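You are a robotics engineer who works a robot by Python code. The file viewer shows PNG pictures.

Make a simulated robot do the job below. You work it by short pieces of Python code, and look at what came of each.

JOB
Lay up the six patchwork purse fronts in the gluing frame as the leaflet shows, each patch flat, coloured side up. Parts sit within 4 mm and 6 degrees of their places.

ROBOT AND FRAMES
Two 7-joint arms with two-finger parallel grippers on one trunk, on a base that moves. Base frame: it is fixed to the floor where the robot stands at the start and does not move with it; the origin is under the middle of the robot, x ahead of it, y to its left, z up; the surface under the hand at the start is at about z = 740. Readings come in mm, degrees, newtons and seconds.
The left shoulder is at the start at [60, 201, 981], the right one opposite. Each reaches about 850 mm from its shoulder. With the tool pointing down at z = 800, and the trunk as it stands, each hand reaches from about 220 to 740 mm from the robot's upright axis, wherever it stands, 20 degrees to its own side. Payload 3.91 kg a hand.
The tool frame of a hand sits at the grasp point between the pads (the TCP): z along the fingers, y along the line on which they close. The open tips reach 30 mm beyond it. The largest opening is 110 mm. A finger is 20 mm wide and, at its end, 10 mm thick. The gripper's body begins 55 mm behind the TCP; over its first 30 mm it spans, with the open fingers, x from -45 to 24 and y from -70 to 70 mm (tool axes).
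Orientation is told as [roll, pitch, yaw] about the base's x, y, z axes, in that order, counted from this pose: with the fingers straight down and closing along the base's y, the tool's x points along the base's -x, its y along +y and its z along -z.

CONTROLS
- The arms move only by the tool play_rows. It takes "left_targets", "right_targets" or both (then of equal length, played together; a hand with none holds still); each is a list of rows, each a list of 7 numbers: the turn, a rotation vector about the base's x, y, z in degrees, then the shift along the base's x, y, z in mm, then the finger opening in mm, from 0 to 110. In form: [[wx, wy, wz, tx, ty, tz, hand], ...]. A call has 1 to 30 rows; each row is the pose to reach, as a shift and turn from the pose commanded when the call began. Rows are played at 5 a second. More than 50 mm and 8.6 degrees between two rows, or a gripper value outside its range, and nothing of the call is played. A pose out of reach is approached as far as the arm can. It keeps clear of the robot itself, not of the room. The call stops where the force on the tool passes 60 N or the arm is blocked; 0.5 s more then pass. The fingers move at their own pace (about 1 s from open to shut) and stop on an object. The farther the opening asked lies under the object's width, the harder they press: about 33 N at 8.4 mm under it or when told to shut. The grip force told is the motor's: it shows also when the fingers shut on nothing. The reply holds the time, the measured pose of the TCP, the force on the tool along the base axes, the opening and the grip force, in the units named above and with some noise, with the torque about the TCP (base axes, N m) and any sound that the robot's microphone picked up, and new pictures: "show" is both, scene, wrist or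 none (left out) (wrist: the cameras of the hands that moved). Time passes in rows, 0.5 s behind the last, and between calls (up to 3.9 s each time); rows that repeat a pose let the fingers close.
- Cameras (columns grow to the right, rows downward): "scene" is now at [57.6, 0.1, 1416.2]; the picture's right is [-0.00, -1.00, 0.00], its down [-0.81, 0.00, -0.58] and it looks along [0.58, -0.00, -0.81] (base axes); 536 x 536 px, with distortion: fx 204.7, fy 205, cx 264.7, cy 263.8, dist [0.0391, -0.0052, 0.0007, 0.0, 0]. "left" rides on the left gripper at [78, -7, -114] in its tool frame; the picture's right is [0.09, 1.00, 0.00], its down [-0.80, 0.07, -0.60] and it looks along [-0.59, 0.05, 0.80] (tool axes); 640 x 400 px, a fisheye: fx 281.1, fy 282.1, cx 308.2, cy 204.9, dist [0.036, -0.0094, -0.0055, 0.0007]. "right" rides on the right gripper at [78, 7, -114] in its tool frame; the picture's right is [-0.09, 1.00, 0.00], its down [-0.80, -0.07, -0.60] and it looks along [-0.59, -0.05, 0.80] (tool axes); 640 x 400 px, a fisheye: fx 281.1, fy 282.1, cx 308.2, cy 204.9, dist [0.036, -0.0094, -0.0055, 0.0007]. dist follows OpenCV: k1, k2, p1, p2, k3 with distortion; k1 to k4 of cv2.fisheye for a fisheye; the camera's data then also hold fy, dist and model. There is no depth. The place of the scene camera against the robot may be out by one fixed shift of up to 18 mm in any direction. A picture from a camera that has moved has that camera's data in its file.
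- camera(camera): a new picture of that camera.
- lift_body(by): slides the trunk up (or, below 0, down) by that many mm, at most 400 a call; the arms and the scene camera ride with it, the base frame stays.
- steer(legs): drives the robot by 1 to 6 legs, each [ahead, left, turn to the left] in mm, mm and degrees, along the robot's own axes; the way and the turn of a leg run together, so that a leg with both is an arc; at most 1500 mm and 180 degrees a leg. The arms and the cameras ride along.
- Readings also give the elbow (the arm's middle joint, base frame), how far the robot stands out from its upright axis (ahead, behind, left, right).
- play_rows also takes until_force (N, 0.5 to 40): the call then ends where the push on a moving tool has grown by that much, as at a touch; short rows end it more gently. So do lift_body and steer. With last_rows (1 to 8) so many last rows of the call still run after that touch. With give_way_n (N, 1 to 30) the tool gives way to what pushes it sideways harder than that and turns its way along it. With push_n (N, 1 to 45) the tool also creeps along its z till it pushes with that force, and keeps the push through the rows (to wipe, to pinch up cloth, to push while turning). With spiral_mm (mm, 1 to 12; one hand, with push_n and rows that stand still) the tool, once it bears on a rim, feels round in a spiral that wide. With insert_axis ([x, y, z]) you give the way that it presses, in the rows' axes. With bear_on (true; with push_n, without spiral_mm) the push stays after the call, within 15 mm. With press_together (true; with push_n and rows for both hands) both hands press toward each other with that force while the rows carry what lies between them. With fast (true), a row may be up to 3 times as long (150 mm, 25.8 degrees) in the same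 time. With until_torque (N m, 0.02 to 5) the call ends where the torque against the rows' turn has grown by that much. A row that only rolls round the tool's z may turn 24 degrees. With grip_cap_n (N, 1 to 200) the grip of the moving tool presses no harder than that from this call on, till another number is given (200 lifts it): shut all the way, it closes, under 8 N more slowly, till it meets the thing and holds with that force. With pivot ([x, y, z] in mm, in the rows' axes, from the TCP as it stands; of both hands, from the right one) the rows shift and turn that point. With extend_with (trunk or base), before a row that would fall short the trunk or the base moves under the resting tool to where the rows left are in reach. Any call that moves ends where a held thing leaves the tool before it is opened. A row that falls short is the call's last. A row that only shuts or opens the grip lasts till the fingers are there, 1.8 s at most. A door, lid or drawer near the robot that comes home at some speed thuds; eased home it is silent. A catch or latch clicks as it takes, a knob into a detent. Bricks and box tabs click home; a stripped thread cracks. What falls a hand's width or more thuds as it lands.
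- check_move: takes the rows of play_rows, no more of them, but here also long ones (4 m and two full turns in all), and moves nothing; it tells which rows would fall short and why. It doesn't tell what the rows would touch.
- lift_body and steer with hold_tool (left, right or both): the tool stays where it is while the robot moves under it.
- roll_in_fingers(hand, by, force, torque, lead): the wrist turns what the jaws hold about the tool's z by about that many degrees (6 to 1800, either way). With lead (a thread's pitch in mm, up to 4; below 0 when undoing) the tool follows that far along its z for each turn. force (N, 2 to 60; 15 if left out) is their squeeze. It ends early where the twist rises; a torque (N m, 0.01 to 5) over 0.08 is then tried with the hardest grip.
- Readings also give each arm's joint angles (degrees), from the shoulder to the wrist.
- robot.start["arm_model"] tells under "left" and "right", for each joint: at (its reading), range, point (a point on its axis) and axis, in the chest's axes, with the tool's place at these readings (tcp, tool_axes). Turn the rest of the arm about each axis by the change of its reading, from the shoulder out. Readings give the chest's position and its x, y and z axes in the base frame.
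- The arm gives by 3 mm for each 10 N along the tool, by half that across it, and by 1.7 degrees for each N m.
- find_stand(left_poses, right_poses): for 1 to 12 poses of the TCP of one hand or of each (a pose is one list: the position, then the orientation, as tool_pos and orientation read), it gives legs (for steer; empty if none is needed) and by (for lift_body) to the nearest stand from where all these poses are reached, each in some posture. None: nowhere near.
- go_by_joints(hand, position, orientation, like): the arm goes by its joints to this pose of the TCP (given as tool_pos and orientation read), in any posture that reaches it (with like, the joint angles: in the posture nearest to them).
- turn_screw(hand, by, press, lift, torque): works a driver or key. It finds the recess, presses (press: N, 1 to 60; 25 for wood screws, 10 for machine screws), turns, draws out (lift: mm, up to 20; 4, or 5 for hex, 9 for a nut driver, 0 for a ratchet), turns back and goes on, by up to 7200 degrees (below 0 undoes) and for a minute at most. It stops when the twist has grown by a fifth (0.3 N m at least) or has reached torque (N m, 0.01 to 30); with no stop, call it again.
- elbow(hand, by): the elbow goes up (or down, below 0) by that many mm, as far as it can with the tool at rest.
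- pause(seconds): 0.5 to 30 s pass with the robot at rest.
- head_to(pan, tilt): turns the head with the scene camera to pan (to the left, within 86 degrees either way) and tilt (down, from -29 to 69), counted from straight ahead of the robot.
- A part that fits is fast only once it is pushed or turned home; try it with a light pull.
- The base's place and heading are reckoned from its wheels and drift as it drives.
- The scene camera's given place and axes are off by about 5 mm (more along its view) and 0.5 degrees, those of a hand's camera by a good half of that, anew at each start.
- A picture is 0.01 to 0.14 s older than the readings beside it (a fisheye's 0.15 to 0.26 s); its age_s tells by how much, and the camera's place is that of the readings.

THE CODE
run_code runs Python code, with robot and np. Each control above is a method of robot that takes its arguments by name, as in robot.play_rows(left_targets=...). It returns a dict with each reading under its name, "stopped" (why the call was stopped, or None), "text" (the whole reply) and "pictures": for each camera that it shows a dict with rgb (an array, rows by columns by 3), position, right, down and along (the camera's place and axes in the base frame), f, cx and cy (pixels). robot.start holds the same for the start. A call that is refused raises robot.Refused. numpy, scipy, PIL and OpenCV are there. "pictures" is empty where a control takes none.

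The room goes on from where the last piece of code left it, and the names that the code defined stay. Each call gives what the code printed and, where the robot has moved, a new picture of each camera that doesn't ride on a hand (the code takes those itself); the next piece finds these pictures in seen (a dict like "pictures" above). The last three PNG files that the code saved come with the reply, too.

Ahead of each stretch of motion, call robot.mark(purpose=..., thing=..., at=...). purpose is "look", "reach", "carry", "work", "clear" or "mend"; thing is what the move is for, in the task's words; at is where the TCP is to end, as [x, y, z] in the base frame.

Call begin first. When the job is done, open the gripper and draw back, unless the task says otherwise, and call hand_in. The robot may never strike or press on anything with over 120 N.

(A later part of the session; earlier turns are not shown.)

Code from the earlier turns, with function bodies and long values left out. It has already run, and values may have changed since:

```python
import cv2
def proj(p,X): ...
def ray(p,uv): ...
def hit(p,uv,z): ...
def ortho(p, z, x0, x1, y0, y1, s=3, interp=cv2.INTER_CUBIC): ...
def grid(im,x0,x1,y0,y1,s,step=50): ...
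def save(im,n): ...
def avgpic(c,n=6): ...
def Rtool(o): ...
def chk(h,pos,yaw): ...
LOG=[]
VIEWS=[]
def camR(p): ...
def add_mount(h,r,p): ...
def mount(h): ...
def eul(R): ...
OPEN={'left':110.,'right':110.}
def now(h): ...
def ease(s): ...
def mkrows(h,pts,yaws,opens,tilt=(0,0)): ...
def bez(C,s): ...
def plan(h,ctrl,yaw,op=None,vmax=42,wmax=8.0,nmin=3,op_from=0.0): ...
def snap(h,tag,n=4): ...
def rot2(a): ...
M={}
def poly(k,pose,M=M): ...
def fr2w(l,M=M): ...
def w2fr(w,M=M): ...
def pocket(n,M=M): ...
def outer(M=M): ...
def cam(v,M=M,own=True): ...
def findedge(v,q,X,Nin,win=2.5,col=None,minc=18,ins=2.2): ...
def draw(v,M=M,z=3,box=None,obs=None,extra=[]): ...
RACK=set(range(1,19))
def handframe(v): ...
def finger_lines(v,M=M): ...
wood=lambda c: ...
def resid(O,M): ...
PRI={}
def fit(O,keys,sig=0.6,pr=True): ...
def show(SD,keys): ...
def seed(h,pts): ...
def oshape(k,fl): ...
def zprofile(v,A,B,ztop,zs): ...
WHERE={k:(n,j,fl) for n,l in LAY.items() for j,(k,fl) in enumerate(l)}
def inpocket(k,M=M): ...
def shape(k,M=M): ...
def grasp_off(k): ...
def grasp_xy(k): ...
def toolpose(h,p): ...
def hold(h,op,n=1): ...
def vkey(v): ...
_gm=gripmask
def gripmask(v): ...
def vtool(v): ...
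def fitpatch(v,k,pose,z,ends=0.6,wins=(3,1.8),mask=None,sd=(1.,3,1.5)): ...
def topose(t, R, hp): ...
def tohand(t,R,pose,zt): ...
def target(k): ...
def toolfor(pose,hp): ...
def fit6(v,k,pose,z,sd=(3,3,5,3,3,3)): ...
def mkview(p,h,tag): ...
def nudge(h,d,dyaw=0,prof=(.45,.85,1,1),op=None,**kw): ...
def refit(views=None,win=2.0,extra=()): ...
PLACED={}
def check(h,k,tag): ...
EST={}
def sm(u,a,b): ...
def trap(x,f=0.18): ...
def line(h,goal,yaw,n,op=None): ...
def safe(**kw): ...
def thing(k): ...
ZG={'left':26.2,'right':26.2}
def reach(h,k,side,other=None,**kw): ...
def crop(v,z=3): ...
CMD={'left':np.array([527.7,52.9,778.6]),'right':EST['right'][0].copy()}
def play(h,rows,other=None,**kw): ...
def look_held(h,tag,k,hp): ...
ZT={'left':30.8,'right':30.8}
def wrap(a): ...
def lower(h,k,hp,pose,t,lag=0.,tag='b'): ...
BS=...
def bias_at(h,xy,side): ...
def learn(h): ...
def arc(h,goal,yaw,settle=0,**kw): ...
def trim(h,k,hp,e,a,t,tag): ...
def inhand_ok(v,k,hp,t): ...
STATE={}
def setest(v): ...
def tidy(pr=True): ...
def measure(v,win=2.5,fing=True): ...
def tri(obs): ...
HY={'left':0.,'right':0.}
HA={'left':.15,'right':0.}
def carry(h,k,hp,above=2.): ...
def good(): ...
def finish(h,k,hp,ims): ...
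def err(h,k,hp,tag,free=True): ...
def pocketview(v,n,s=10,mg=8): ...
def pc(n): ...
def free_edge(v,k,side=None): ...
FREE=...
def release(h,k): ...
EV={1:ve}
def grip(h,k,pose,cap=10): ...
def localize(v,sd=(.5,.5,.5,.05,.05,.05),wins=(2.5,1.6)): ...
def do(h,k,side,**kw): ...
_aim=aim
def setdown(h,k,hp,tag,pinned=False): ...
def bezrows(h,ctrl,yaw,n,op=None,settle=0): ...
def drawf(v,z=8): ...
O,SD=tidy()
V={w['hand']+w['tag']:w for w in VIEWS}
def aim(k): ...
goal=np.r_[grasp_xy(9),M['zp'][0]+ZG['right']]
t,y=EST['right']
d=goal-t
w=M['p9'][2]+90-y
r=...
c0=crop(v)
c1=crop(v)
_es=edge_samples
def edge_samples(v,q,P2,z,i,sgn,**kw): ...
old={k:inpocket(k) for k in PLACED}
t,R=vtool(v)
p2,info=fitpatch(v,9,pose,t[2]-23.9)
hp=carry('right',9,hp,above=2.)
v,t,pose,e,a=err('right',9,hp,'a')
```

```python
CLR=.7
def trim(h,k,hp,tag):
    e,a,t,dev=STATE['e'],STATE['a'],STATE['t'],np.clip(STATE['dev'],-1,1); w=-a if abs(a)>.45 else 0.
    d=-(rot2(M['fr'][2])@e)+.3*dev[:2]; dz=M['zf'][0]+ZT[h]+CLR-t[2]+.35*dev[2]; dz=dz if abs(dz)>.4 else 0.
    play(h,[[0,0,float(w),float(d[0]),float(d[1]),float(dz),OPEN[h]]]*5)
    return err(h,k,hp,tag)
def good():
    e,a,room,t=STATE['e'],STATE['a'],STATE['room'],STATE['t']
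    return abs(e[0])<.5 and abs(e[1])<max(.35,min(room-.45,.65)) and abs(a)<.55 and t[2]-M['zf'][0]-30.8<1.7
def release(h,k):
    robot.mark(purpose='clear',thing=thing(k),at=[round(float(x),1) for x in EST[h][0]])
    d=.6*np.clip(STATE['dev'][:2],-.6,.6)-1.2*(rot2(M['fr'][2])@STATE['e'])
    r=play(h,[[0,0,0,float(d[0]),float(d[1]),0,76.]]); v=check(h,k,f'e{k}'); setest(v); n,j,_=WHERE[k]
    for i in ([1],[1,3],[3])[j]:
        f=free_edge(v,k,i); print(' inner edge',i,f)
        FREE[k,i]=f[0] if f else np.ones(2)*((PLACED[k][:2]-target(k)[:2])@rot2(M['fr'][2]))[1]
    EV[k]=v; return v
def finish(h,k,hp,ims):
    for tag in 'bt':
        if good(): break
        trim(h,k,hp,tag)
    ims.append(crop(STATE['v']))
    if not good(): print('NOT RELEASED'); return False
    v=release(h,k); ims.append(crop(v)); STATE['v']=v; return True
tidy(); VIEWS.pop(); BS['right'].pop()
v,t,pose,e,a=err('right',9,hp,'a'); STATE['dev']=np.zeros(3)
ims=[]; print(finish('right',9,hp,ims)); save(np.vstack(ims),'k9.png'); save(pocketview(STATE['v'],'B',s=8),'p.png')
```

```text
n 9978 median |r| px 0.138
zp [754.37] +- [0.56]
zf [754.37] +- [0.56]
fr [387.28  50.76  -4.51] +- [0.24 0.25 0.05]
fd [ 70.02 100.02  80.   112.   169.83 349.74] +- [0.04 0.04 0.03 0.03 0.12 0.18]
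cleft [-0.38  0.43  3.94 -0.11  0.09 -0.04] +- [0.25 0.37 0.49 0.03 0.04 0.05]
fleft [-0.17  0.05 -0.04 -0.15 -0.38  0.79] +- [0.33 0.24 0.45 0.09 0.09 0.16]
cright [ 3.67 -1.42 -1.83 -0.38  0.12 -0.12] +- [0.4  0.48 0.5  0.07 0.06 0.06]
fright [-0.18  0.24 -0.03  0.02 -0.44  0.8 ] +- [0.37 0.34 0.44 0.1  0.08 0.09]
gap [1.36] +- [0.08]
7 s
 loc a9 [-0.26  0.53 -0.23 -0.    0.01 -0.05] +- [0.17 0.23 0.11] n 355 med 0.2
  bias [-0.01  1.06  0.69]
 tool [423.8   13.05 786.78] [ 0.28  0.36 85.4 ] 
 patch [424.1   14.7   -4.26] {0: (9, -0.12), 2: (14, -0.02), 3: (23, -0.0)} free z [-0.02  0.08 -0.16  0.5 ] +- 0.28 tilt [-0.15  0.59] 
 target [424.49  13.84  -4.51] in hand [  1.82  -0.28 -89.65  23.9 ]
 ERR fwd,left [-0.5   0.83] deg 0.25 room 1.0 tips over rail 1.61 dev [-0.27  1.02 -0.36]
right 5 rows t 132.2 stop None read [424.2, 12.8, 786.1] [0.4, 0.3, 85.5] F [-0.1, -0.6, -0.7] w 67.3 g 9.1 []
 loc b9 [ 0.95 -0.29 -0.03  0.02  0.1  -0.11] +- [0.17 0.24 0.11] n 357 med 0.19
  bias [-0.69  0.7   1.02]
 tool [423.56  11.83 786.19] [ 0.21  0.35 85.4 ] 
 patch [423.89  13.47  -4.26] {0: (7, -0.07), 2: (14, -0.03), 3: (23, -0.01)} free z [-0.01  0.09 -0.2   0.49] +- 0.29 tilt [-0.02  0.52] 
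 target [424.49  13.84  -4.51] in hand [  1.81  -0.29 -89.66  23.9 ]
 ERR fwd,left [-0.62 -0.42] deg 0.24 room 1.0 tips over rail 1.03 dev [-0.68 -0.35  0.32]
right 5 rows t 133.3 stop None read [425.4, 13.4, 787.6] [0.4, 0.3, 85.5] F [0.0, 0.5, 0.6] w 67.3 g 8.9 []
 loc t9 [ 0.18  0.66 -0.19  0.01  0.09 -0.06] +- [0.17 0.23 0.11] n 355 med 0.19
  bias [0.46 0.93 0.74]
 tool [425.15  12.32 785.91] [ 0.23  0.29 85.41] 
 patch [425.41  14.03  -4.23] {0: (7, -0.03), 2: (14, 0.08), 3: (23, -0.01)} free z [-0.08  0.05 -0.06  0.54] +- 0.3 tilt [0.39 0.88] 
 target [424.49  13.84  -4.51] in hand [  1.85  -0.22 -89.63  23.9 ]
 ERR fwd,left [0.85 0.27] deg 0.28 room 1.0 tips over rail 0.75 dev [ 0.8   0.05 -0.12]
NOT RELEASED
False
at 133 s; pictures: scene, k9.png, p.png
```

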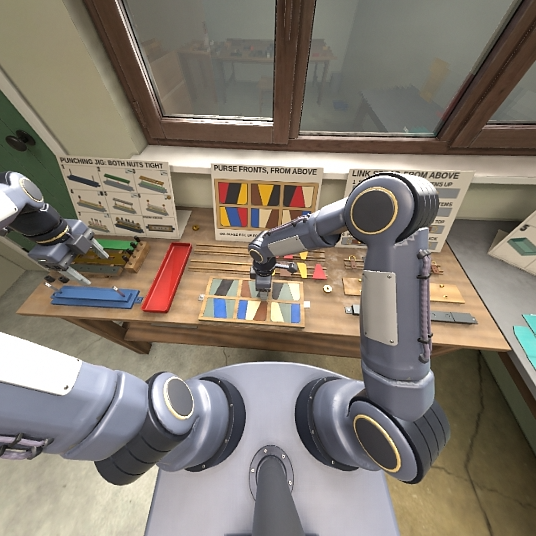

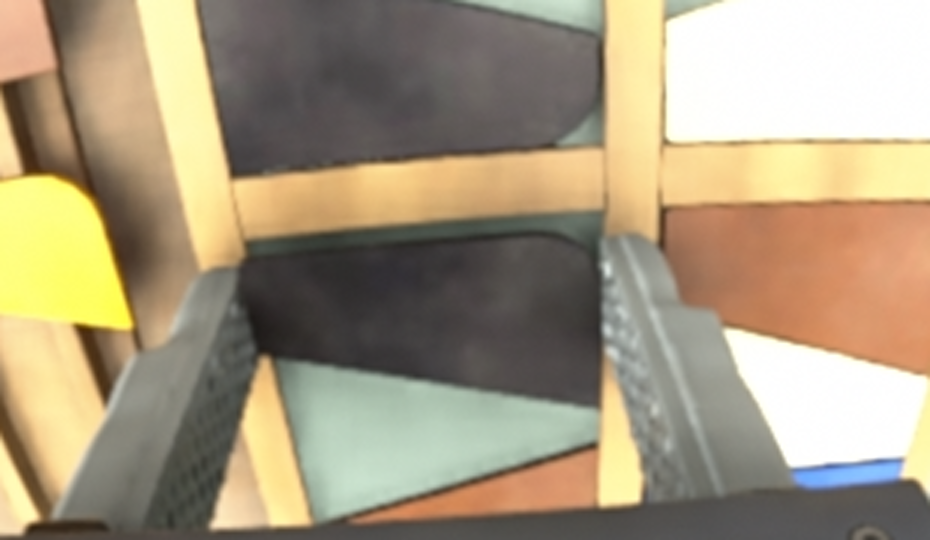

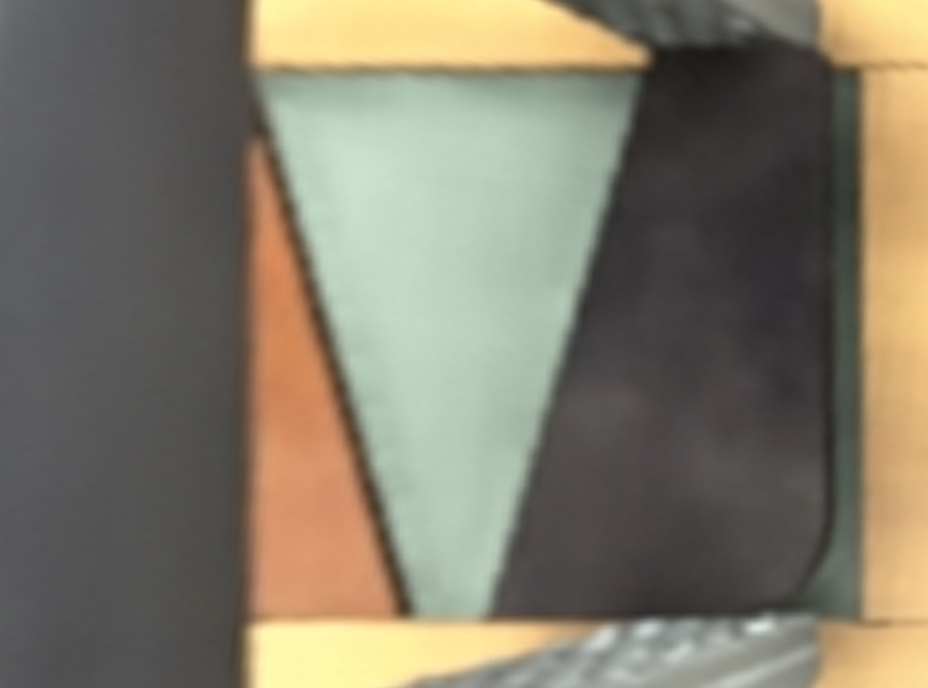

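```python
def release(h,k):
    robot.mark(purpose='clear',thing=thing(k),at=[round(float(x),1) for x in EST[h][0]])
    d=STATE['dev'][:2]-1.35*(rot2(M['fr'][2])@STATE['e']); print(' shift',d)
    r=play(h,[[0,0,0,float(d[0]),float(d[1]),0,76.]]); v=check(h,k,f'e{k}'); setest(v); learn(h); n,j,_=WHERE[k]
    for i in ([1],[1,3],[3])[j]:
        f=free_edge(v,k,i); print(' inner edge',i,f)
        FREE[k,i]=f[0] if f else np.ones(2)*((PLACED[k][:2]-target(k)[:2])@rot2(M['fr'][2]))[1]
    EV[k]=v; return v
def err(h,k,hp,tag):
    v,t,R,pose,z=look_held(h,f'{tag}{k}',k,hp); learn(h); STATE['dev']=t-CMD[h]-bias_at(h,t,int(np.sign(EST[h][1])))
    tg,room=aim(k); e=(pose[:2]-tg[:2])@rot2(M['fr'][2]); a=wrap(pose[2]-tg[2])
    print(' ERR fwd,left',e,'deg',round(a,2),'room',round(room,2),'tips over rail',round(t[2]-M['zf'][0]-ZT[h],2),'dev',STATE['dev'])
    STATE.update(hp=hp,e=e,a=a,t=t,v=v,room=room); return v,t,pose,e,a
def bias_at(h,xy,side):
    if not BS[h]: return np.zeros(3)
    w=np.array([1/(90**2+(p[0]-xy[0])**2*2+(p[1]-xy[1])**2+(p[2]!=side)*130**2)**1.5 for p,_ in BS[h]])
    return (np.array([b for _,b in BS[h]])*w[:,None]).sum(0)/w.sum()
STATE['dev']=np.array([.54,.03,0])
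v=release('right',9); STATE['v']=v; save(crop(v,4),'l.png'); save(pocketview(v,'B',s=8),'p.png')
```

```text
shift [-0.63 -0.24]
right 1 rows t 134.0 stop None read [424.3, 11.9, 785.6] [-0.3, 0.3, 85.5] F [0.7, -0.1, -0.7] w 76.3 g 0.1 []
 loc e9 [ 0.59 -0.01  1.21  0.01 -0.04 -0.02] +- [0.13 0.15 0.1 ] n 348 med 0.21
 placed 9 off (fwd,left) [0.43 0.68] deg -0.73 {0: (9, 0.17), 2: (10, 1.03), 3: (23, -0.01)} dz,tilt [1.28 3.83 4.67] +- [0.59 3.68 1.56]
  bias [-0.32  0.87  1.2 ]
 inner edge 3 (array([0.17, 1.58]), 33, 1.34, 'away')
at 134 s; pictures: scene, l.png, p.png
```

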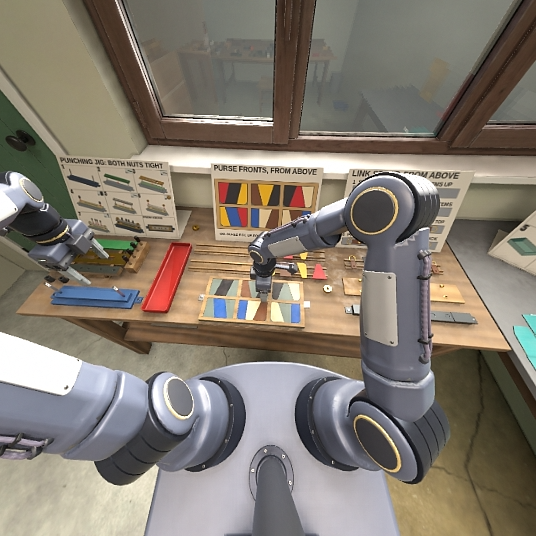

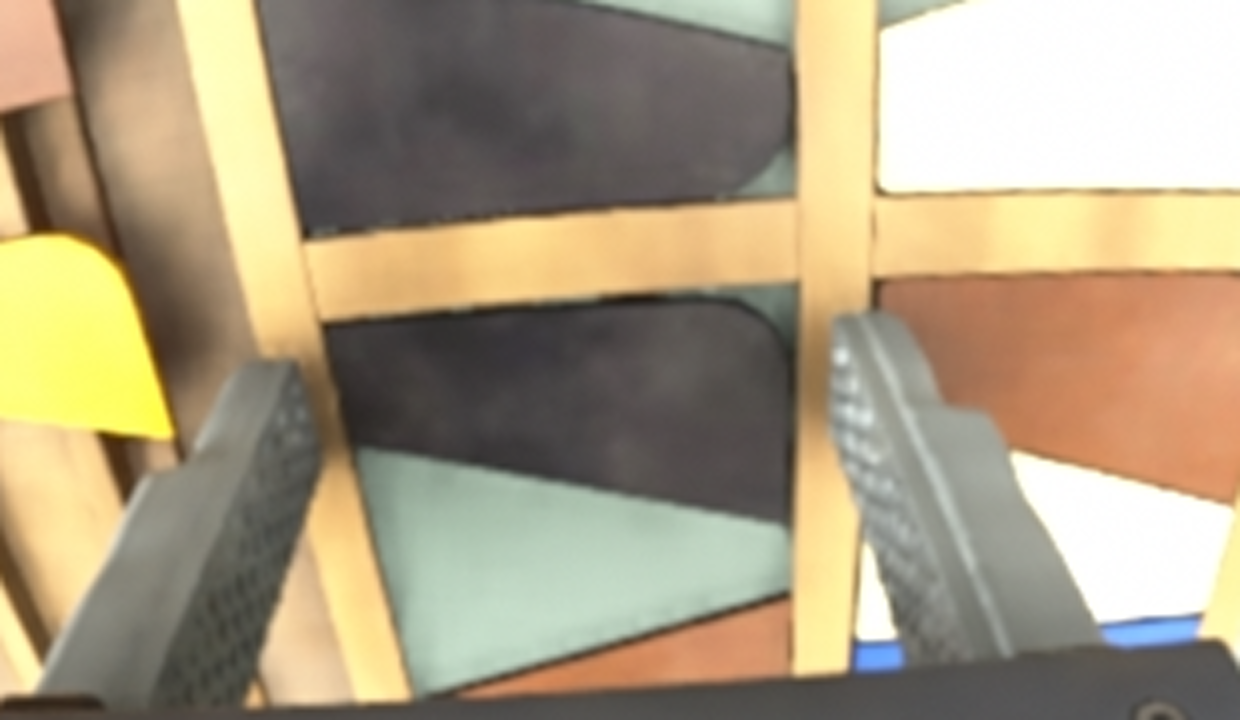

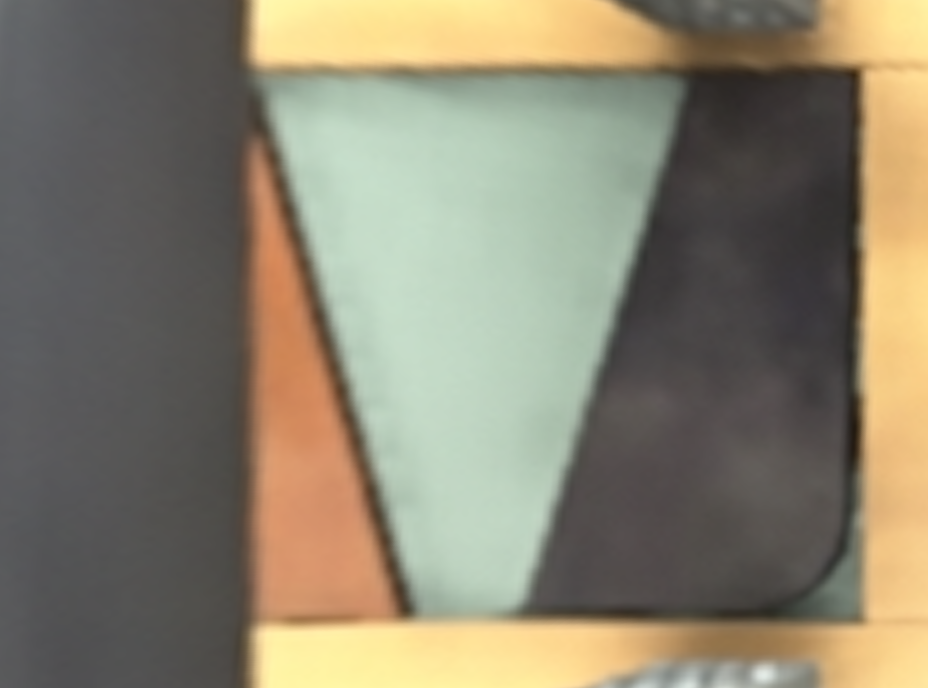

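```python
LOG.append(robot.pause(seconds=.5))
v=check('right',9,'e9b'); setest(v); v['rgb']=avgpic('right',10)['rgb']; print(free_edge(v,9,3),free_edge(v,12,1))
save((255*(pocketview(v,'B',s=10)/255.)**.7).astype(np.uint8),'p.png')
```

```text
loc e9b [ 0.81 -0.19  0.62 -0.   -0.02 -0.01] +- [0.13 0.15 0.1 ] n 348 med 0.21
 placed 9 off (fwd,left) [0.2  0.78] deg -0.63 {0: (9, 0.06), 2: (14, 0.81), 3: (23, -0.01)} dz,tilt [1.23 4.02 6.97] +- [0.5  2.98 1.07]
  bias [-0.18  0.7   0.5 ]
(array([0.16, 1.62]), 33, 1.35, 'away') None
at 135 s; pictures: scene, p.png
```

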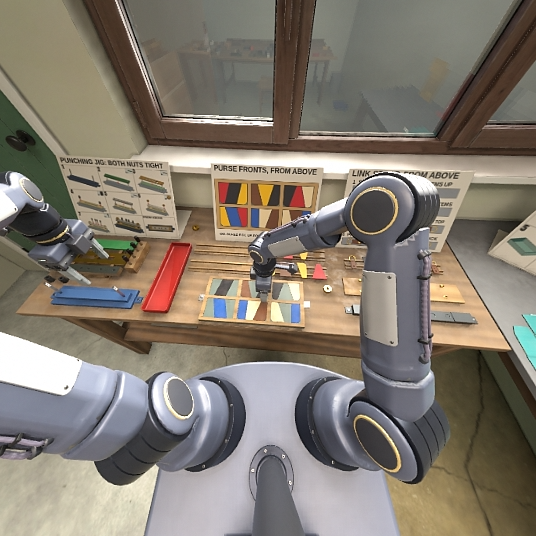

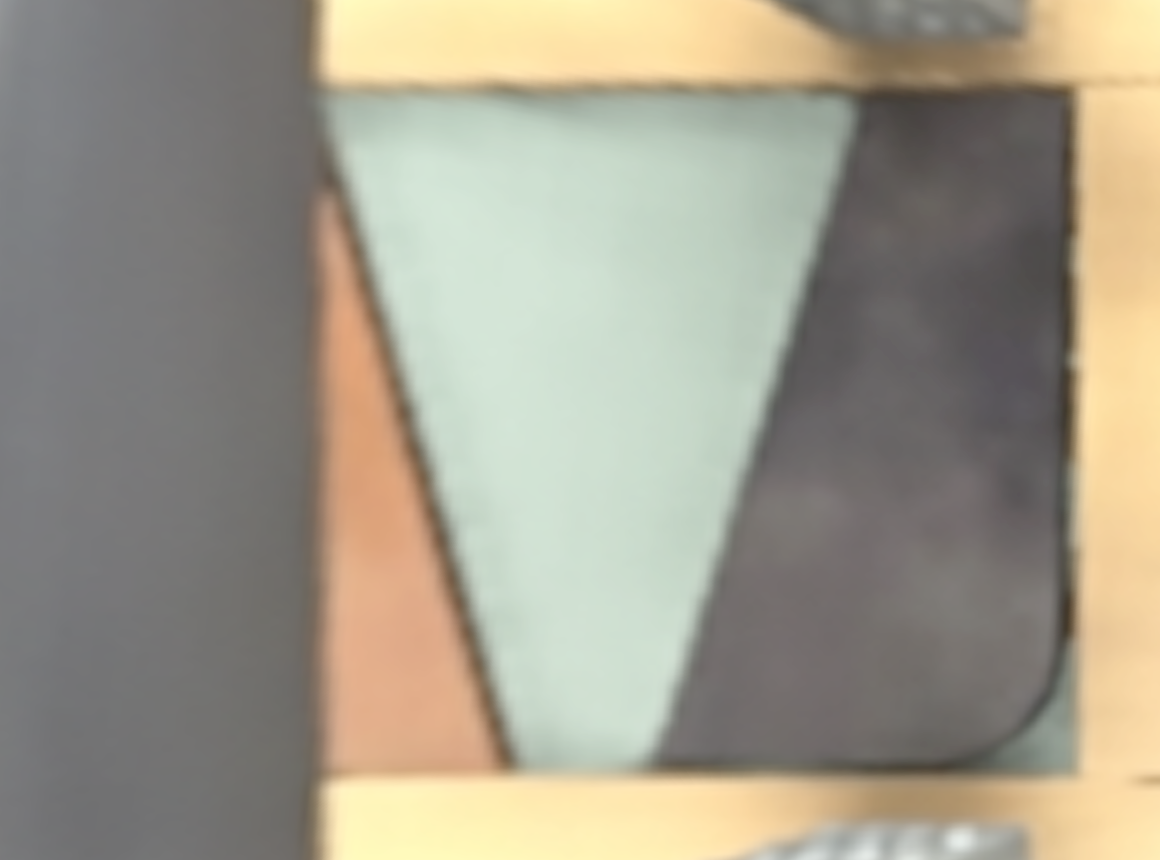

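```python
t=EST['right'][0]; print(w2fr(t[:2])-pc('B'))
robot.mark(purpose='mend',thing='black right patch of the far middle purse front, lying askew',at=[round(float(t[0]),1),round(float(t[1]-3),1),784.5])
r=play('right',[[0,0,0,0,0,1.,o] for o in (60.,44.,40.,40.)])
l=rot2(M['fr'][2])@[0,-1]
r=robot.play_rows(right_targets=[[0,0,0,0,0,-float(z),40.] for z in (.8,1.5,2.1,2.7,3.3,3.9,4.5)],until_force=3); LOG.append(r); print(r['stopped'],r['right_tool_pos'],r['right_contact_force'],r['right_grip_width'])
v=snap('right','m9'); VIEWS.pop(); v['rack']=set(RACK); localize(v,sd=(1,1,1,.1,.1,.1)); t,R=vtool(v); print('touch',t,t[2]-M['zf'][0],'cmd before',CMD['right'])
save(crop(v,4),'l.png')
```

```text
[ -0.45 -35.92]
right 4 rows t 137.7 stop None read [424.6, 11.2, 787.0] [0.1, 0.0, 85.5] F [0.3, 0.5, 0.7] w 40.6 g 0.0 []
stopped in row 3 (right hand): the force on the tool changed by as much as was asked; the commanded pose now lies on the row's line, as far along as the tool got [423.5, 11.9, 785.1] [0.5, 0.4, 1.3] 40.7
 loc m9 [-0.28 -0.13 -0.27 -0.02  0.09 -0.04] +- [0.17 0.24 0.11] n 347 med 0.19
touch [423.65  11.01 785.37] 31.001649837335776 cmd before [424.06  11.15 786.17]
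at 139 s; pictures: scene, l.png
```

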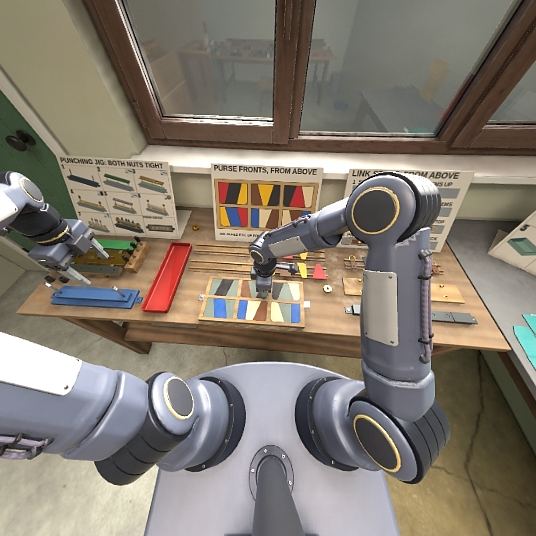

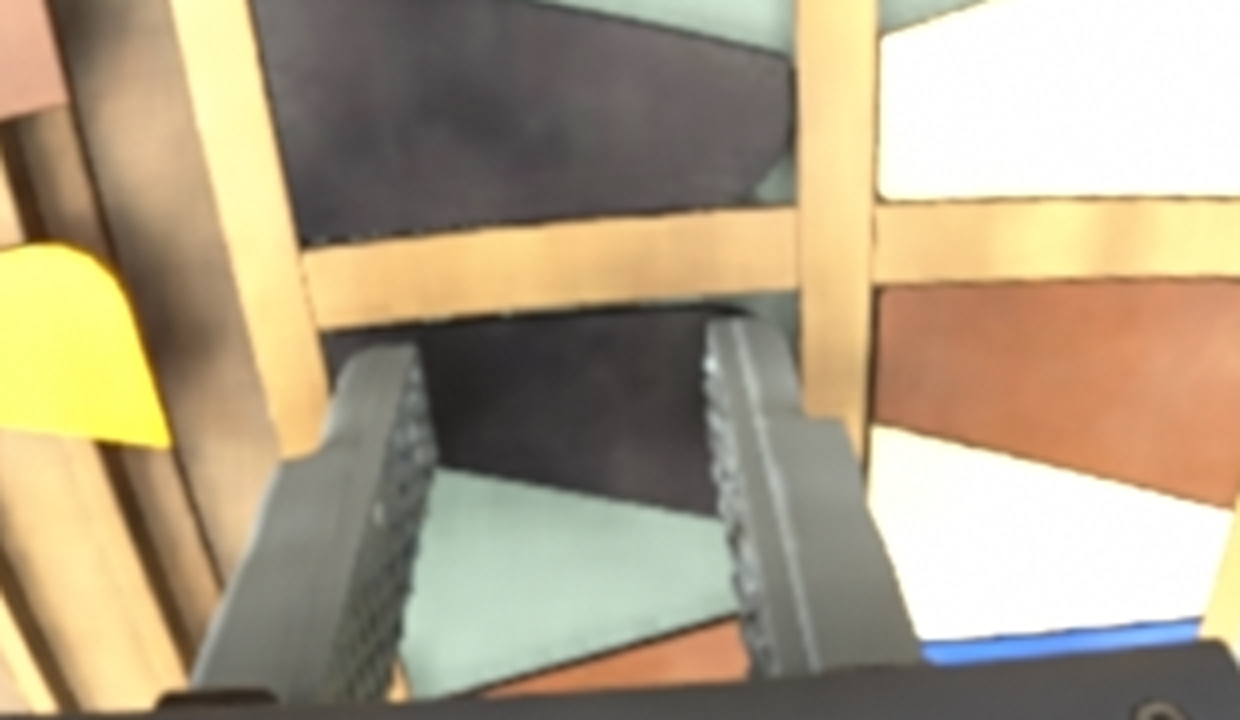

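```python
CMD['right'][2]=784.25; OPEN['right']=40.; ZT['right']=31.05
rows=[[0,0,0,float(l[0]*s),float(l[1]*s),float(z),40.] for s,z in[(0,-.7),(1.2,-.7),(2.4,-.7),(3.3,-.7),(3.3,-.7),(3.1,2.),(3.1,3.)]]
r=play('right',rows)
v=snap('right','m9b'); VIEWS.pop(); v['rack']=set(RACK); localize(v,sd=(1,1,1,.1,.1,.1)); setest(v); print(free_edge(v,9,3))
save(crop(v,4),'l.png'); save((255*(pocketview(v,'B',s=8)/255.)**.7).astype(np.uint8),'p.png')
```

```text
right 7 rows t 140.4 stop None read [423.4, 10.3, 788.4] [0.1, 0.0, 85.5] F [0.6, 0.4, -0.1] w 40.5 g 0.1 []
 loc m9b [-0.07 -0.48 -1.19 -0.01 -0.06 -0.11] +- [0.18 0.24 0.12] n 353 med 0.2
  bias [-0.62  0.35  1.  ]
(array([-0.14,  1.45]), 20, 1.3, 'away')
at 140 s; pictures: scene, l.png, p.png
```

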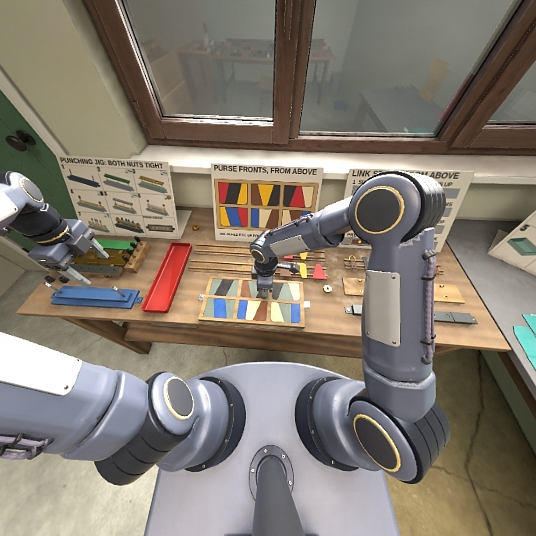

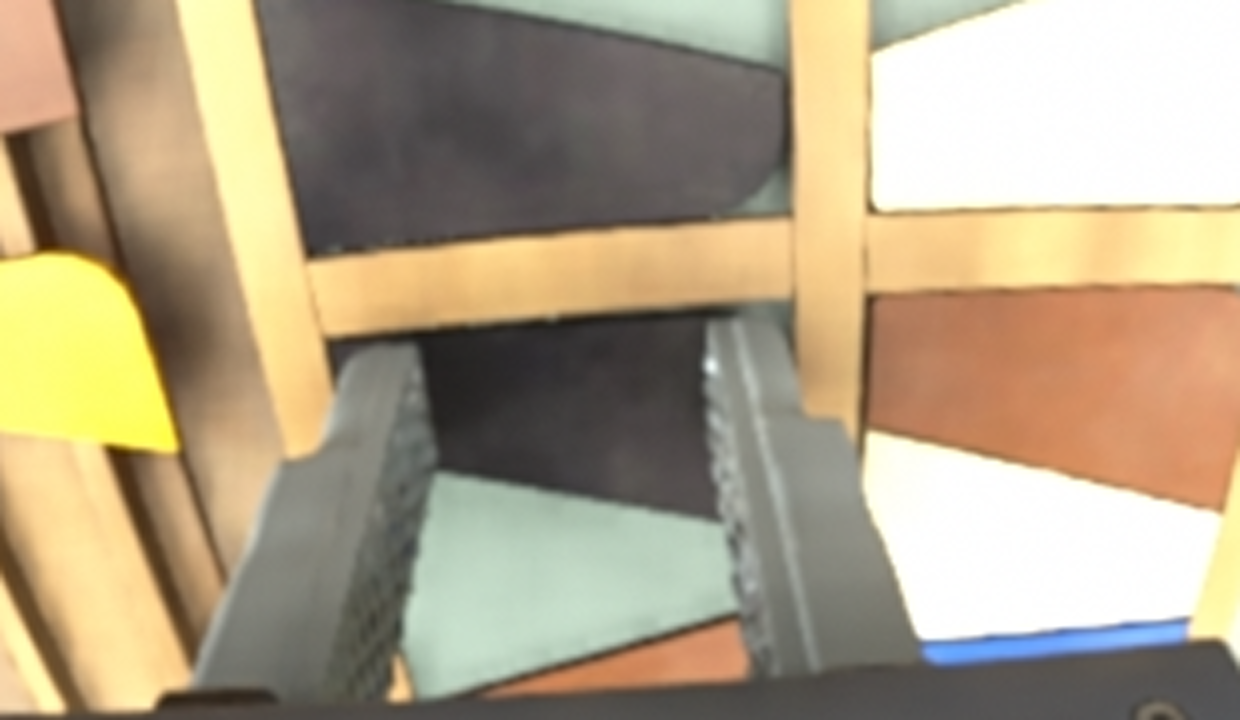

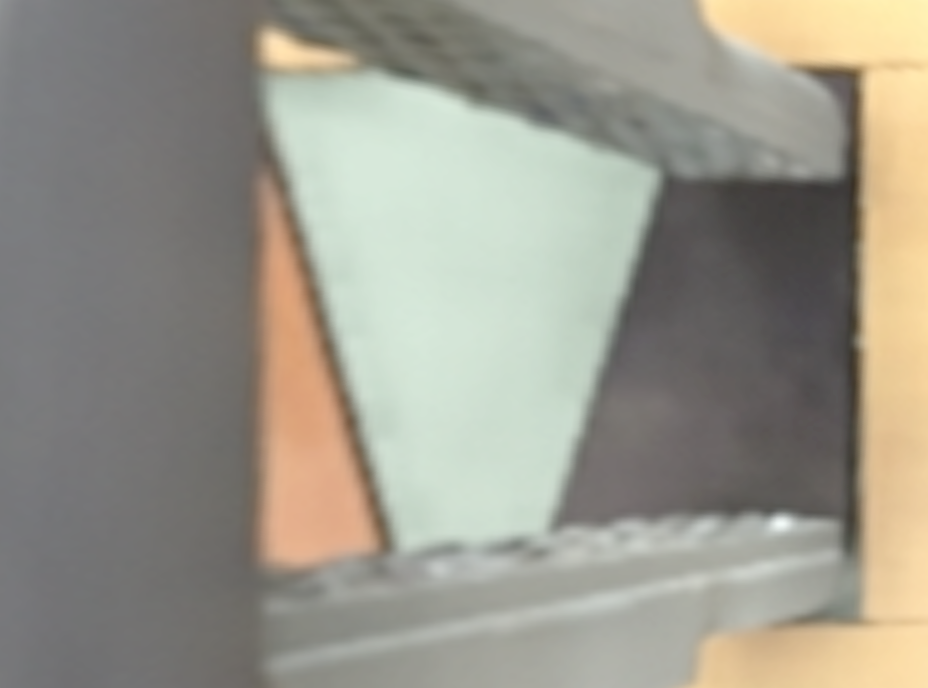

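```python
b=bias_at('right',EST['right'][0],1); t=CMD['right']+b; zt_=M['zf'][0]+ZT['right']
def prow(n,f_,l_,dz,op,h='right'):
    q=np.r_[fr2w(pc(n)+[f_,l_]),zt_+dz]-t; return [0,0,0,*map(float,q),float(op)]
print(w2fr(t[:2])-pc('B'),t[2]-zt_)
pts=[(0,-32,4,24),(0,-16,5,8),(0,-3,5,2),(0,.3,4,2),(0,.3,2,2),(0,.3,-.5,2),(0,-.5,-1.8,2),(0,-3,-1.8,2),(0,-5.3,-1.8,2),(0,-6.6,-1.8,2),(0,-7.5,-1.8,2),(0,-7.5,-1.8,2),(0,-5,-1.5,2),(0,-3.5,3,2),(0,-3,8,2)]
robot.mark(purpose='mend',thing='black right patch of the far middle purse front, lying askew',at=[round(float(x),1) for x in np.r_[fr2w(pc('B')+[0,-7.5]),zt_-1.8]])
r=play('right',[prow('B',*p_) for p_ in pts])
v=snap('right','m9c'); VIEWS.pop(); v['rack']=set(RACK); localize(v,sd=(1,1,2,.1,.1,.1),wins=(4,2)); setest(v); print(free_edge(v,9,3))
save(crop(v,4),'l.png'); save((255*(pocketview(v,'B',s=8)/255.)**.7).astype(np.uint8),'p.png')
```

```text
[ -0.42 -38.83] 2.7458453616202405
right 15 rows t 143.7 stop None read [427.6, 45.4, 793.8] [0.3, 0.2, 85.8] F [0.4, -0.2, 0.7] w 0.0 g 13.7 []
 loc m9c [ 0.59  0.15 -1.22  0.03 -0.04 -0.07] +- [0.18 0.22 0.11] n 347 med 0.21
  bias [-0.16 -0.02 -0.34]
(array([-0.62, -0.63]), 33, 1.58, 'away')
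at 144 s; pictures: scene, l.png, p.png
```

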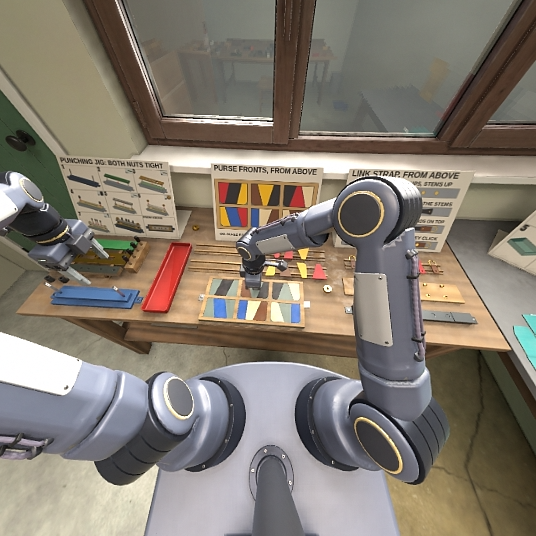

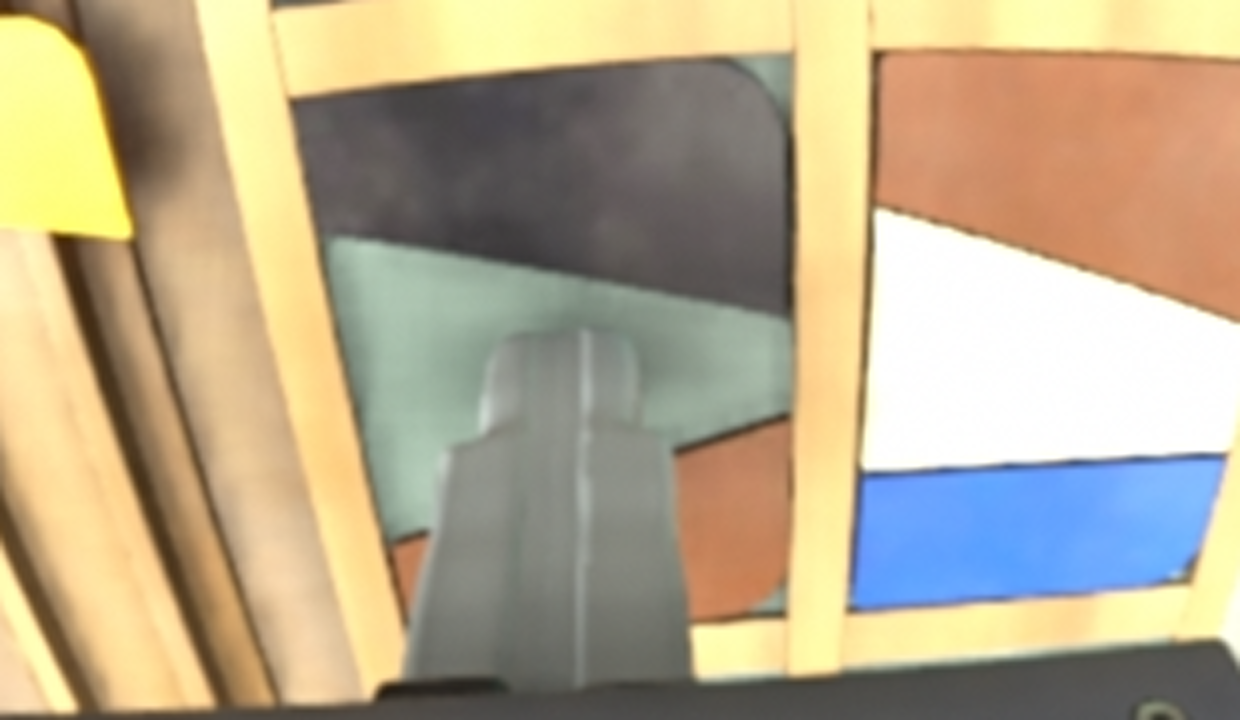

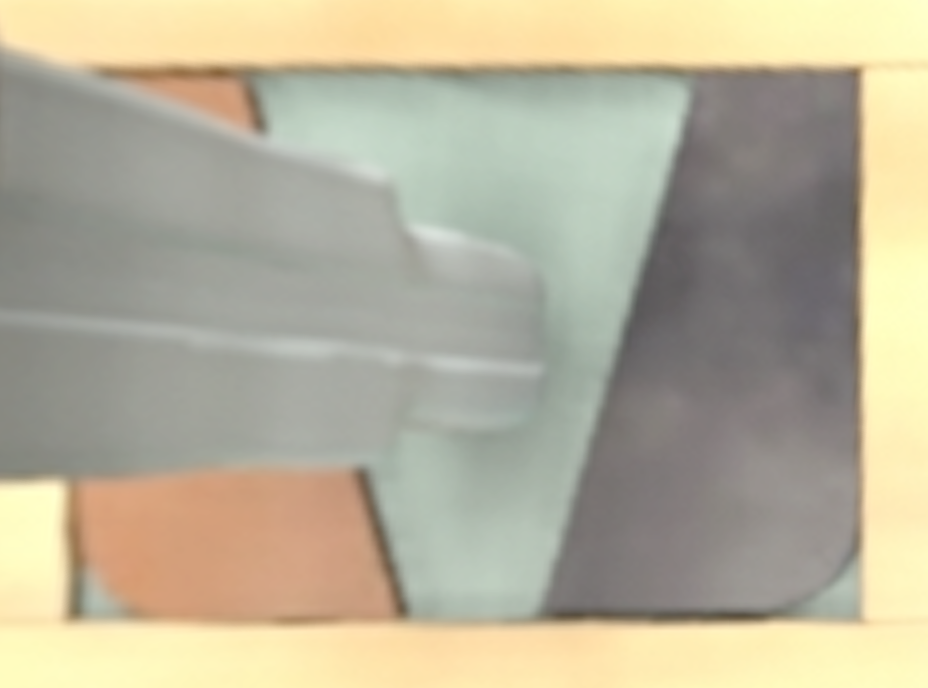

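```python
FREE[9,3]=np.array([-.62,-.63]); PLACED[9]=target(9)+np.r_[rot2(M['fr'][2])@[.4,-.7],0]; EV[9]=v
ZG['right']=25.8; CLR=.8; HA['right']=0.1
def merr(): return STATE['e']-STATE['dev'][:2]@rot2(M['fr'][2])
def trim(h,k,hp,tag):
    e,a,t,dev=STATE['e'],STATE['a'],STATE['t'],STATE['dev']; w=-a if abs(a)>.5 else 0.
    d=-(rot2(M['fr'][2])@e)+.8*dev[:2]; dz=M['zf'][0]+ZT[h]+CLR-t[2]+.8*dev[2]; dz=dz if abs(dz)>.4 else 0.
    play(h,[[0,0,float(w),float(d[0]),float(d[1]),float(dz),OPEN[h]]]*5)
    return err(h,k,hp,tag)
def good():
    e,a,room,t=STATE['e'],STATE['a'],STATE['room'],STATE['t']; h=STATE['v']['hand']
    return abs(e[0])<.7 and abs(e[1])<max(.45,min(room-.3,.8)) and abs(a)<.55 and t[2]-M['zf'][0]-ZT[h]<1.8
def do(h,k,side,stop=False,**kw):
    ims=[]
    try:
        v,pose=reach(h,k,side,**kw); v,hp=grip(h,k,pose); ims.append(crop(v))
        if STATE['sure']: learn(h)
        hp=carry(h,k,hp,above=CLR); v,t,pose,e,a=err(h,k,hp,'a'); STATE['pose']=pose
        if not inhand_ok(v,k,hp,t): ims.append(crop(v)); print('SHIFTED IN HAND'); return False
        if stop: ims.append(crop(v)); return None
        return finish(h,k,hp,ims)
    finally:
        if ims: save(np.vstack(ims[-2:]),f'k{k}.png')
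do('right',8,+1,stop=True)
v=STATE['v']; save(draw(v,z=4,box=(140,30,500,250),obs=v['O']+[dict(v=v,uv=e_[3]) for e_ in v['E']],extra=[(poly(8,STATE['pose']),STATE['t'][2]-STATE['hp'][3])]),'a.png')
```

```text
right 14 rows t 146.7 stop None read [594.4, -144.8, 780.5] [0.2, 0.1, 85.4] F [-0.5, 0.2, 0.0] w 76.3 g 0.0 []
 loc g8 [ 0.46 -1.24  0.85  0.03  0.04  0.04] +- [0.22 0.19 0.21] n 323 med 0.21
  bias [-0.71  0.53  1.97]
 tool [ 594.41 -146.42  781.11] [ 0.22  0.1  85.37] goal [ 595.32 -146.77  780.17] patch [ 595.33 -146.77   -4.32] model [ 595.32 -146.76   -4.42] {0: (26, -0.09), 1: (23, -0.12), 2: (6, -0.4), 3: (23, -0.11)}
right 1 rows t 148.1 stop None read [594.4, -144.3, 780.2] [0.2, 0.4, 85.5] F [-0.1, 0.4, 0.7] w 67.8 g 9.8 []
 loc c8 [-0.26 -0.85  0.65  0.04  0.05  0.04] +- [0.2  0.17 0.26] n 276 med 0.2
  bias [-0.34  1.36  1.51]
 gripped [ 594.78 -145.59  780.66] {0: (26, -0.22), 1: (23, -0.12), 2: (6, -0.6), 3: (23, -0.12)} depth by fix/size/command [26.29 27.77 25.8 ] in hand [ -0.21  -0.12 -89.56  26.37]
right 17 rows t 151.5 stop None read [425.6, 47.8, 788.0] [0.1, -0.1, 85.5] F [-0.3, 0.0, 0.1] w 67.8 g 9.0 []
 loc a8 [-0.14  0.83  0.92  0.05  0.03 -0.07] +- [0.17 0.21 0.11] n 305 med 0.22
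  bias [-1.45  0.76  2.35]
 tool [425.56  47.18 787.65] [ 0.07 -0.08 85.37] 
 patch [425.27  46.99  -4.26] {0: (26, 0.12), 1: (23, 0.14), 2: (6, -1.02), 3: (23, 0.22)} free z [-0.6  -0.23  0.44  0.35] +- 0.3 tilt [3.32 3.45] 
 target [427.15  47.62  -4.51] in hand [ -0.25   0.25 -89.63  26.37]
 ERR fwd,left [-1.88 -0.24] deg 0.24 room 1.39 tips over rail 2.23 dev [-1.  -0.1  1.1]
at 152 s; pictures: scene, k8.png, a.png
```

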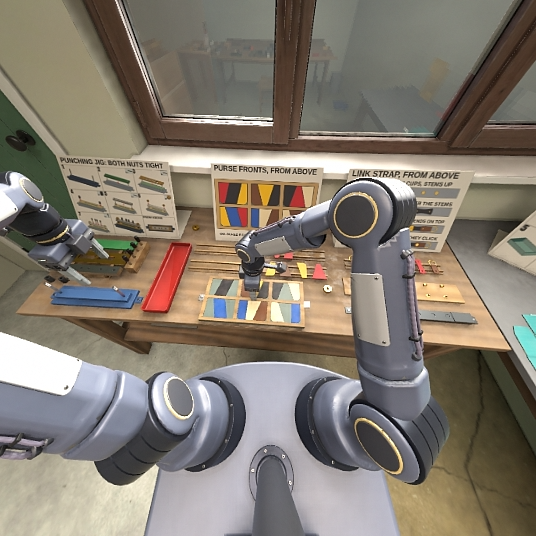

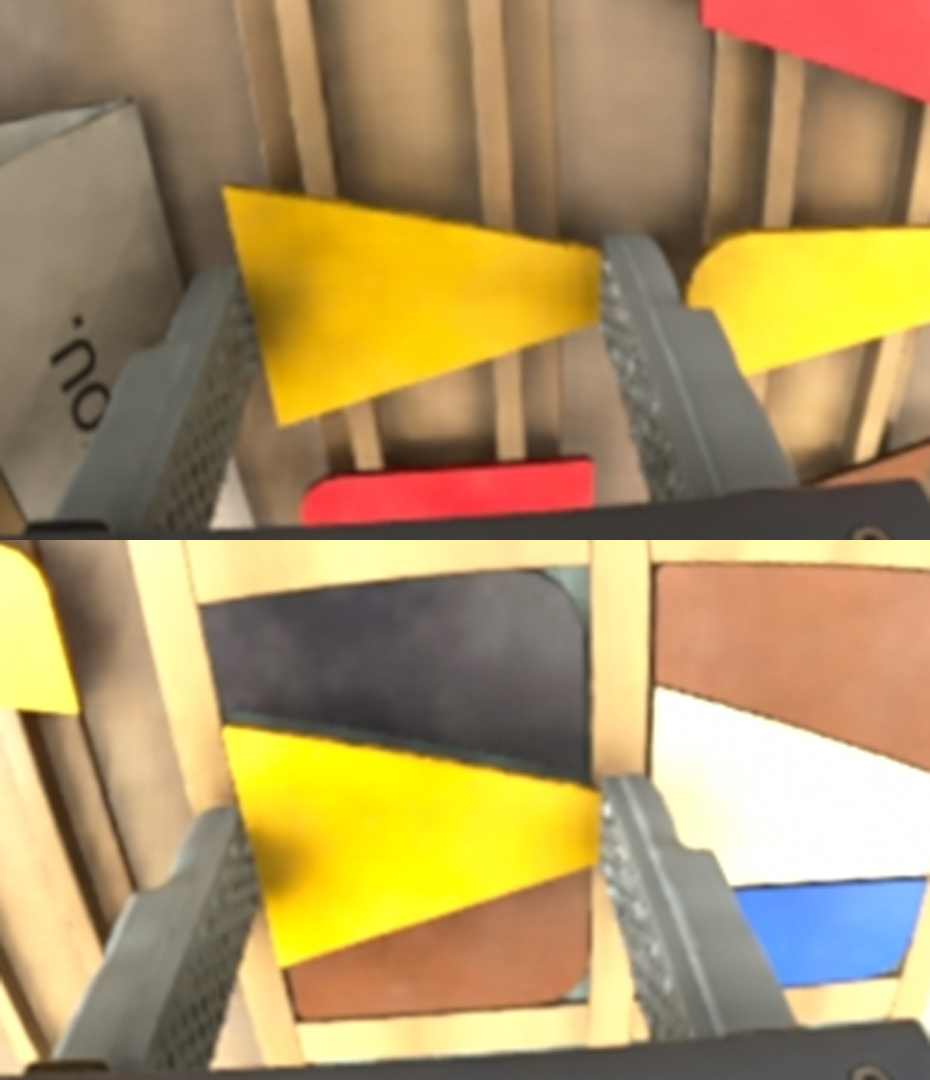

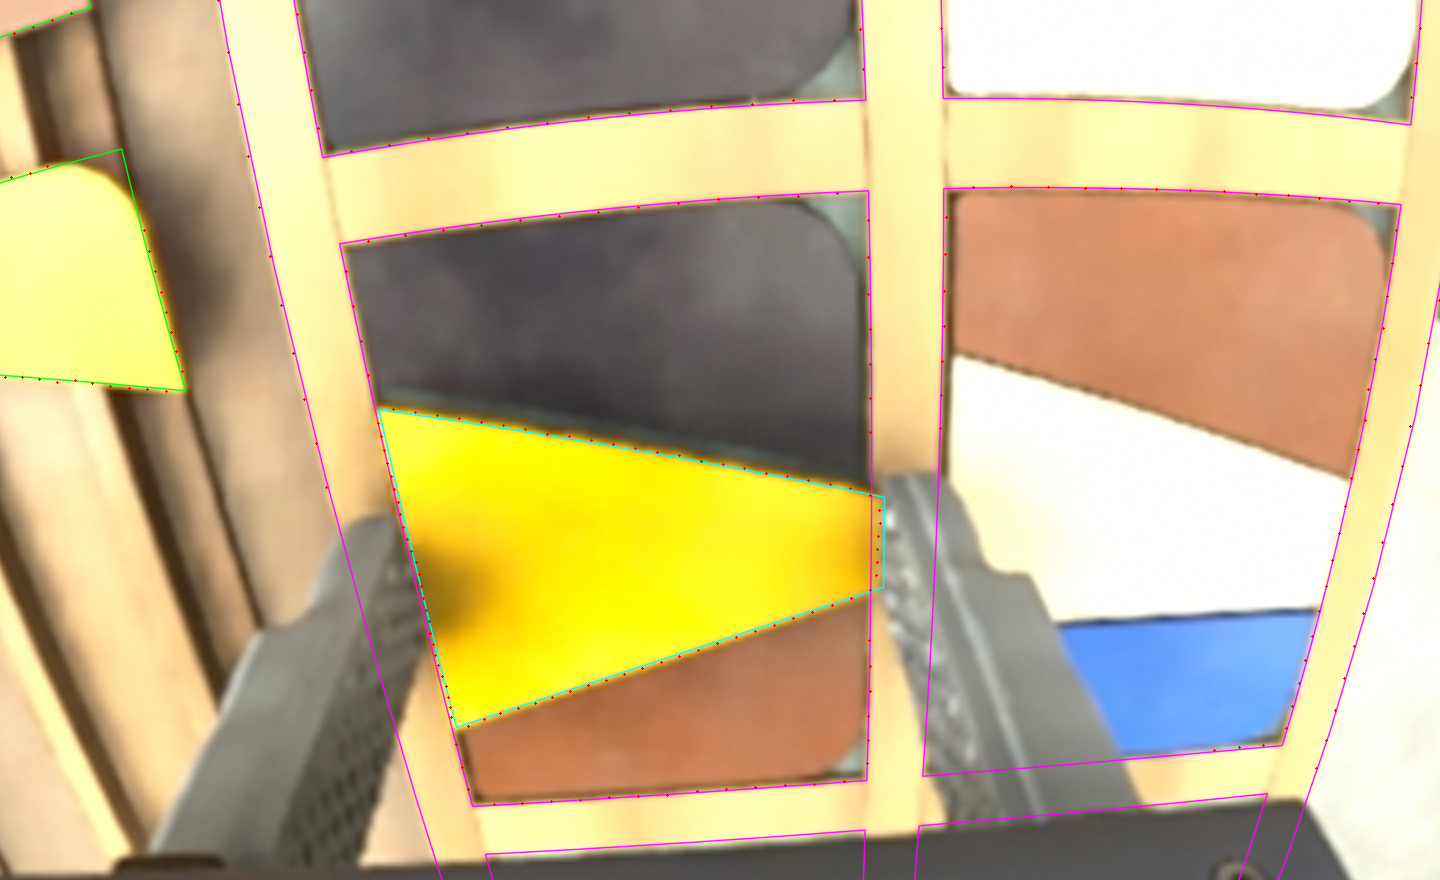

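```python
BS['right']=[(p,(b[0],b[1],b[2]+(.9 if b[2]<1.3 else 0))) for p,b in BS['right']]
HY['right']=-.25
def look_held(h,tag,k,hp):
    v=snap(h,tag); v['rack']=set(RACK)
    t,R=toolpose(h,v); pose,z=topose(t,R,hp); v['held']=(poly(k,pose),z)
    localize(v,sd=(1,1,1,.1,.1,.1),wins=(3.5,1.8)); setest(v); t,R=vtool(v); pose,z=topose(t,R,hp)
    pf,_=fitpatch(v,k,pose,z,wins=(4,1.8))
    pose2,info=fitpatch(v,k,pose,z,wins=(4,1.8),ends=.15,sd=(.05,3,.12)); f6=fit6(v,k,pose,z,sd=(3,3,5,.01,.01,3))
    print(' tool',t,eul(R),'\n patch',pose2,info,'free z',f6[0][[0,1,2,5]],'\n in hand',tohand(t,R,pose2,hp[3]),'free fit',tohand(t,R,pf,hp[3]))
    return v,t,R,pose2,z
def snap(h,tag,n=4):
    ps=[robot.camera(camera=h)['pictures'][h] for _ in range(10 if h=='right' else n)]
    ps=sorted(ps,key=lambda q:q['rgb'].mean())[:n]
    p=dict(ps[0]); p['rgb']=np.mean([q['rgb'].astype(float) for q in ps],0).round().astype(np.uint8)
    p['hand']=h; p['tag']=tag; p['width']=LOG[-1][h+'_grip_width']; VIEWS.append(p); return p
HA['right']=.2
hp=STATE['hp'].copy(); hp[1]=HY['right']; hp[2]=-89.8; VIEWS.pop(); BS['right'].pop()
err('right',8,hp,'a')
ims=[]; print(finish('right',8,hp,ims)); save(np.vstack(ims),'k8.png'); save(pocketview(STATE['v'],'B',s=8),'p.png')
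```

```text
loc a8 [-0.14  0.85  0.91  0.05  0.03 -0.07] +- [0.17 0.21 0.11] n 306 med 0.21
  bias [-1.45  0.76  2.34]
 tool [425.57  47.19 787.64] [ 0.07 -0.08 85.37] 
 patch [425.63  46.94  -4.42] {0: (26, -0.24), 1: (23, 0.2), 2: (6, -0.69), 3: (23, 0.34)} free z [-0.52 -0.23  0.42  0.21] 
 in hand [ -0.28  -0.12 -89.79  26.37] free fit [ -0.25   0.24 -89.63  26.37]
 ERR fwd,left [-1.51 -0.26] deg 0.08 room 1.39 tips over rail 2.22 dev [-1.  -0.1  0.4]
right 5 rows t 152.6 stop None read [427.5, 47.2, 786.2] [0.1, -0.1, 85.5] F [-0.8, 0.3, 1.3] w 67.8 g 9.0 []
 loc b8 [ 0.27 -0.88  0.22 -0.01  0.01  0.03] +- [0.16 0.21 0.11] n 305 med 0.19
  bias [-0.96  0.44  2.42]
 tool [426.77  46.93 786.62] [ 0.07 -0.06 85.36] 
 patch [426.86  46.69  -4.43] {0: (26, -0.29), 1: (23, 0.19), 2: (6, -0.65), 3: (23, 0.29)} free z [-0.47 -0.11  0.21  0.2 ] 
 in hand [ -0.26  -0.13 -89.79  26.37] free fit [ -0.24   0.24 -89.63  26.37]
 ERR fwd,left [-0.27 -0.42] deg 0.08 room 1.39 tips over rail 1.21 dev [-0.42 -0.34  0.39]
 shift [-0.01  0.2 ]
right 1 rows t 153.4 stop None read [426.9, 48.1, 785.9] [0.2, -0.1, 85.5] F [-0.2, -0.8, -0.7] w 76.3 g 0.0 []
 loc e8 [-0.12  0.21 -0.79  0.02  0.01 -0.02] +- [0.13 0.14 0.1 ] n 307 med 0.24
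 placed 8 off (fwd,left) [-0.63 -1.23] deg 0.07 {0: (26, -0.02), 1: (23, 0.05), 2: (6, -0.69), 3: (23, 0.1)} dz,tilt [-0.97  2.13  1.91] +- [0.29 0.46 0.67]
  bias [-1.15  0.06  1.7 ]
 inner edge 1 (array([-1.49, -1.47]), 33, 1.63, 'facing')
 inner edge 3 (array([-0.88, -1.01]), 33, 1.36, 'away')
True
at 153 s; pictures: scene, k8.png, p.png
```

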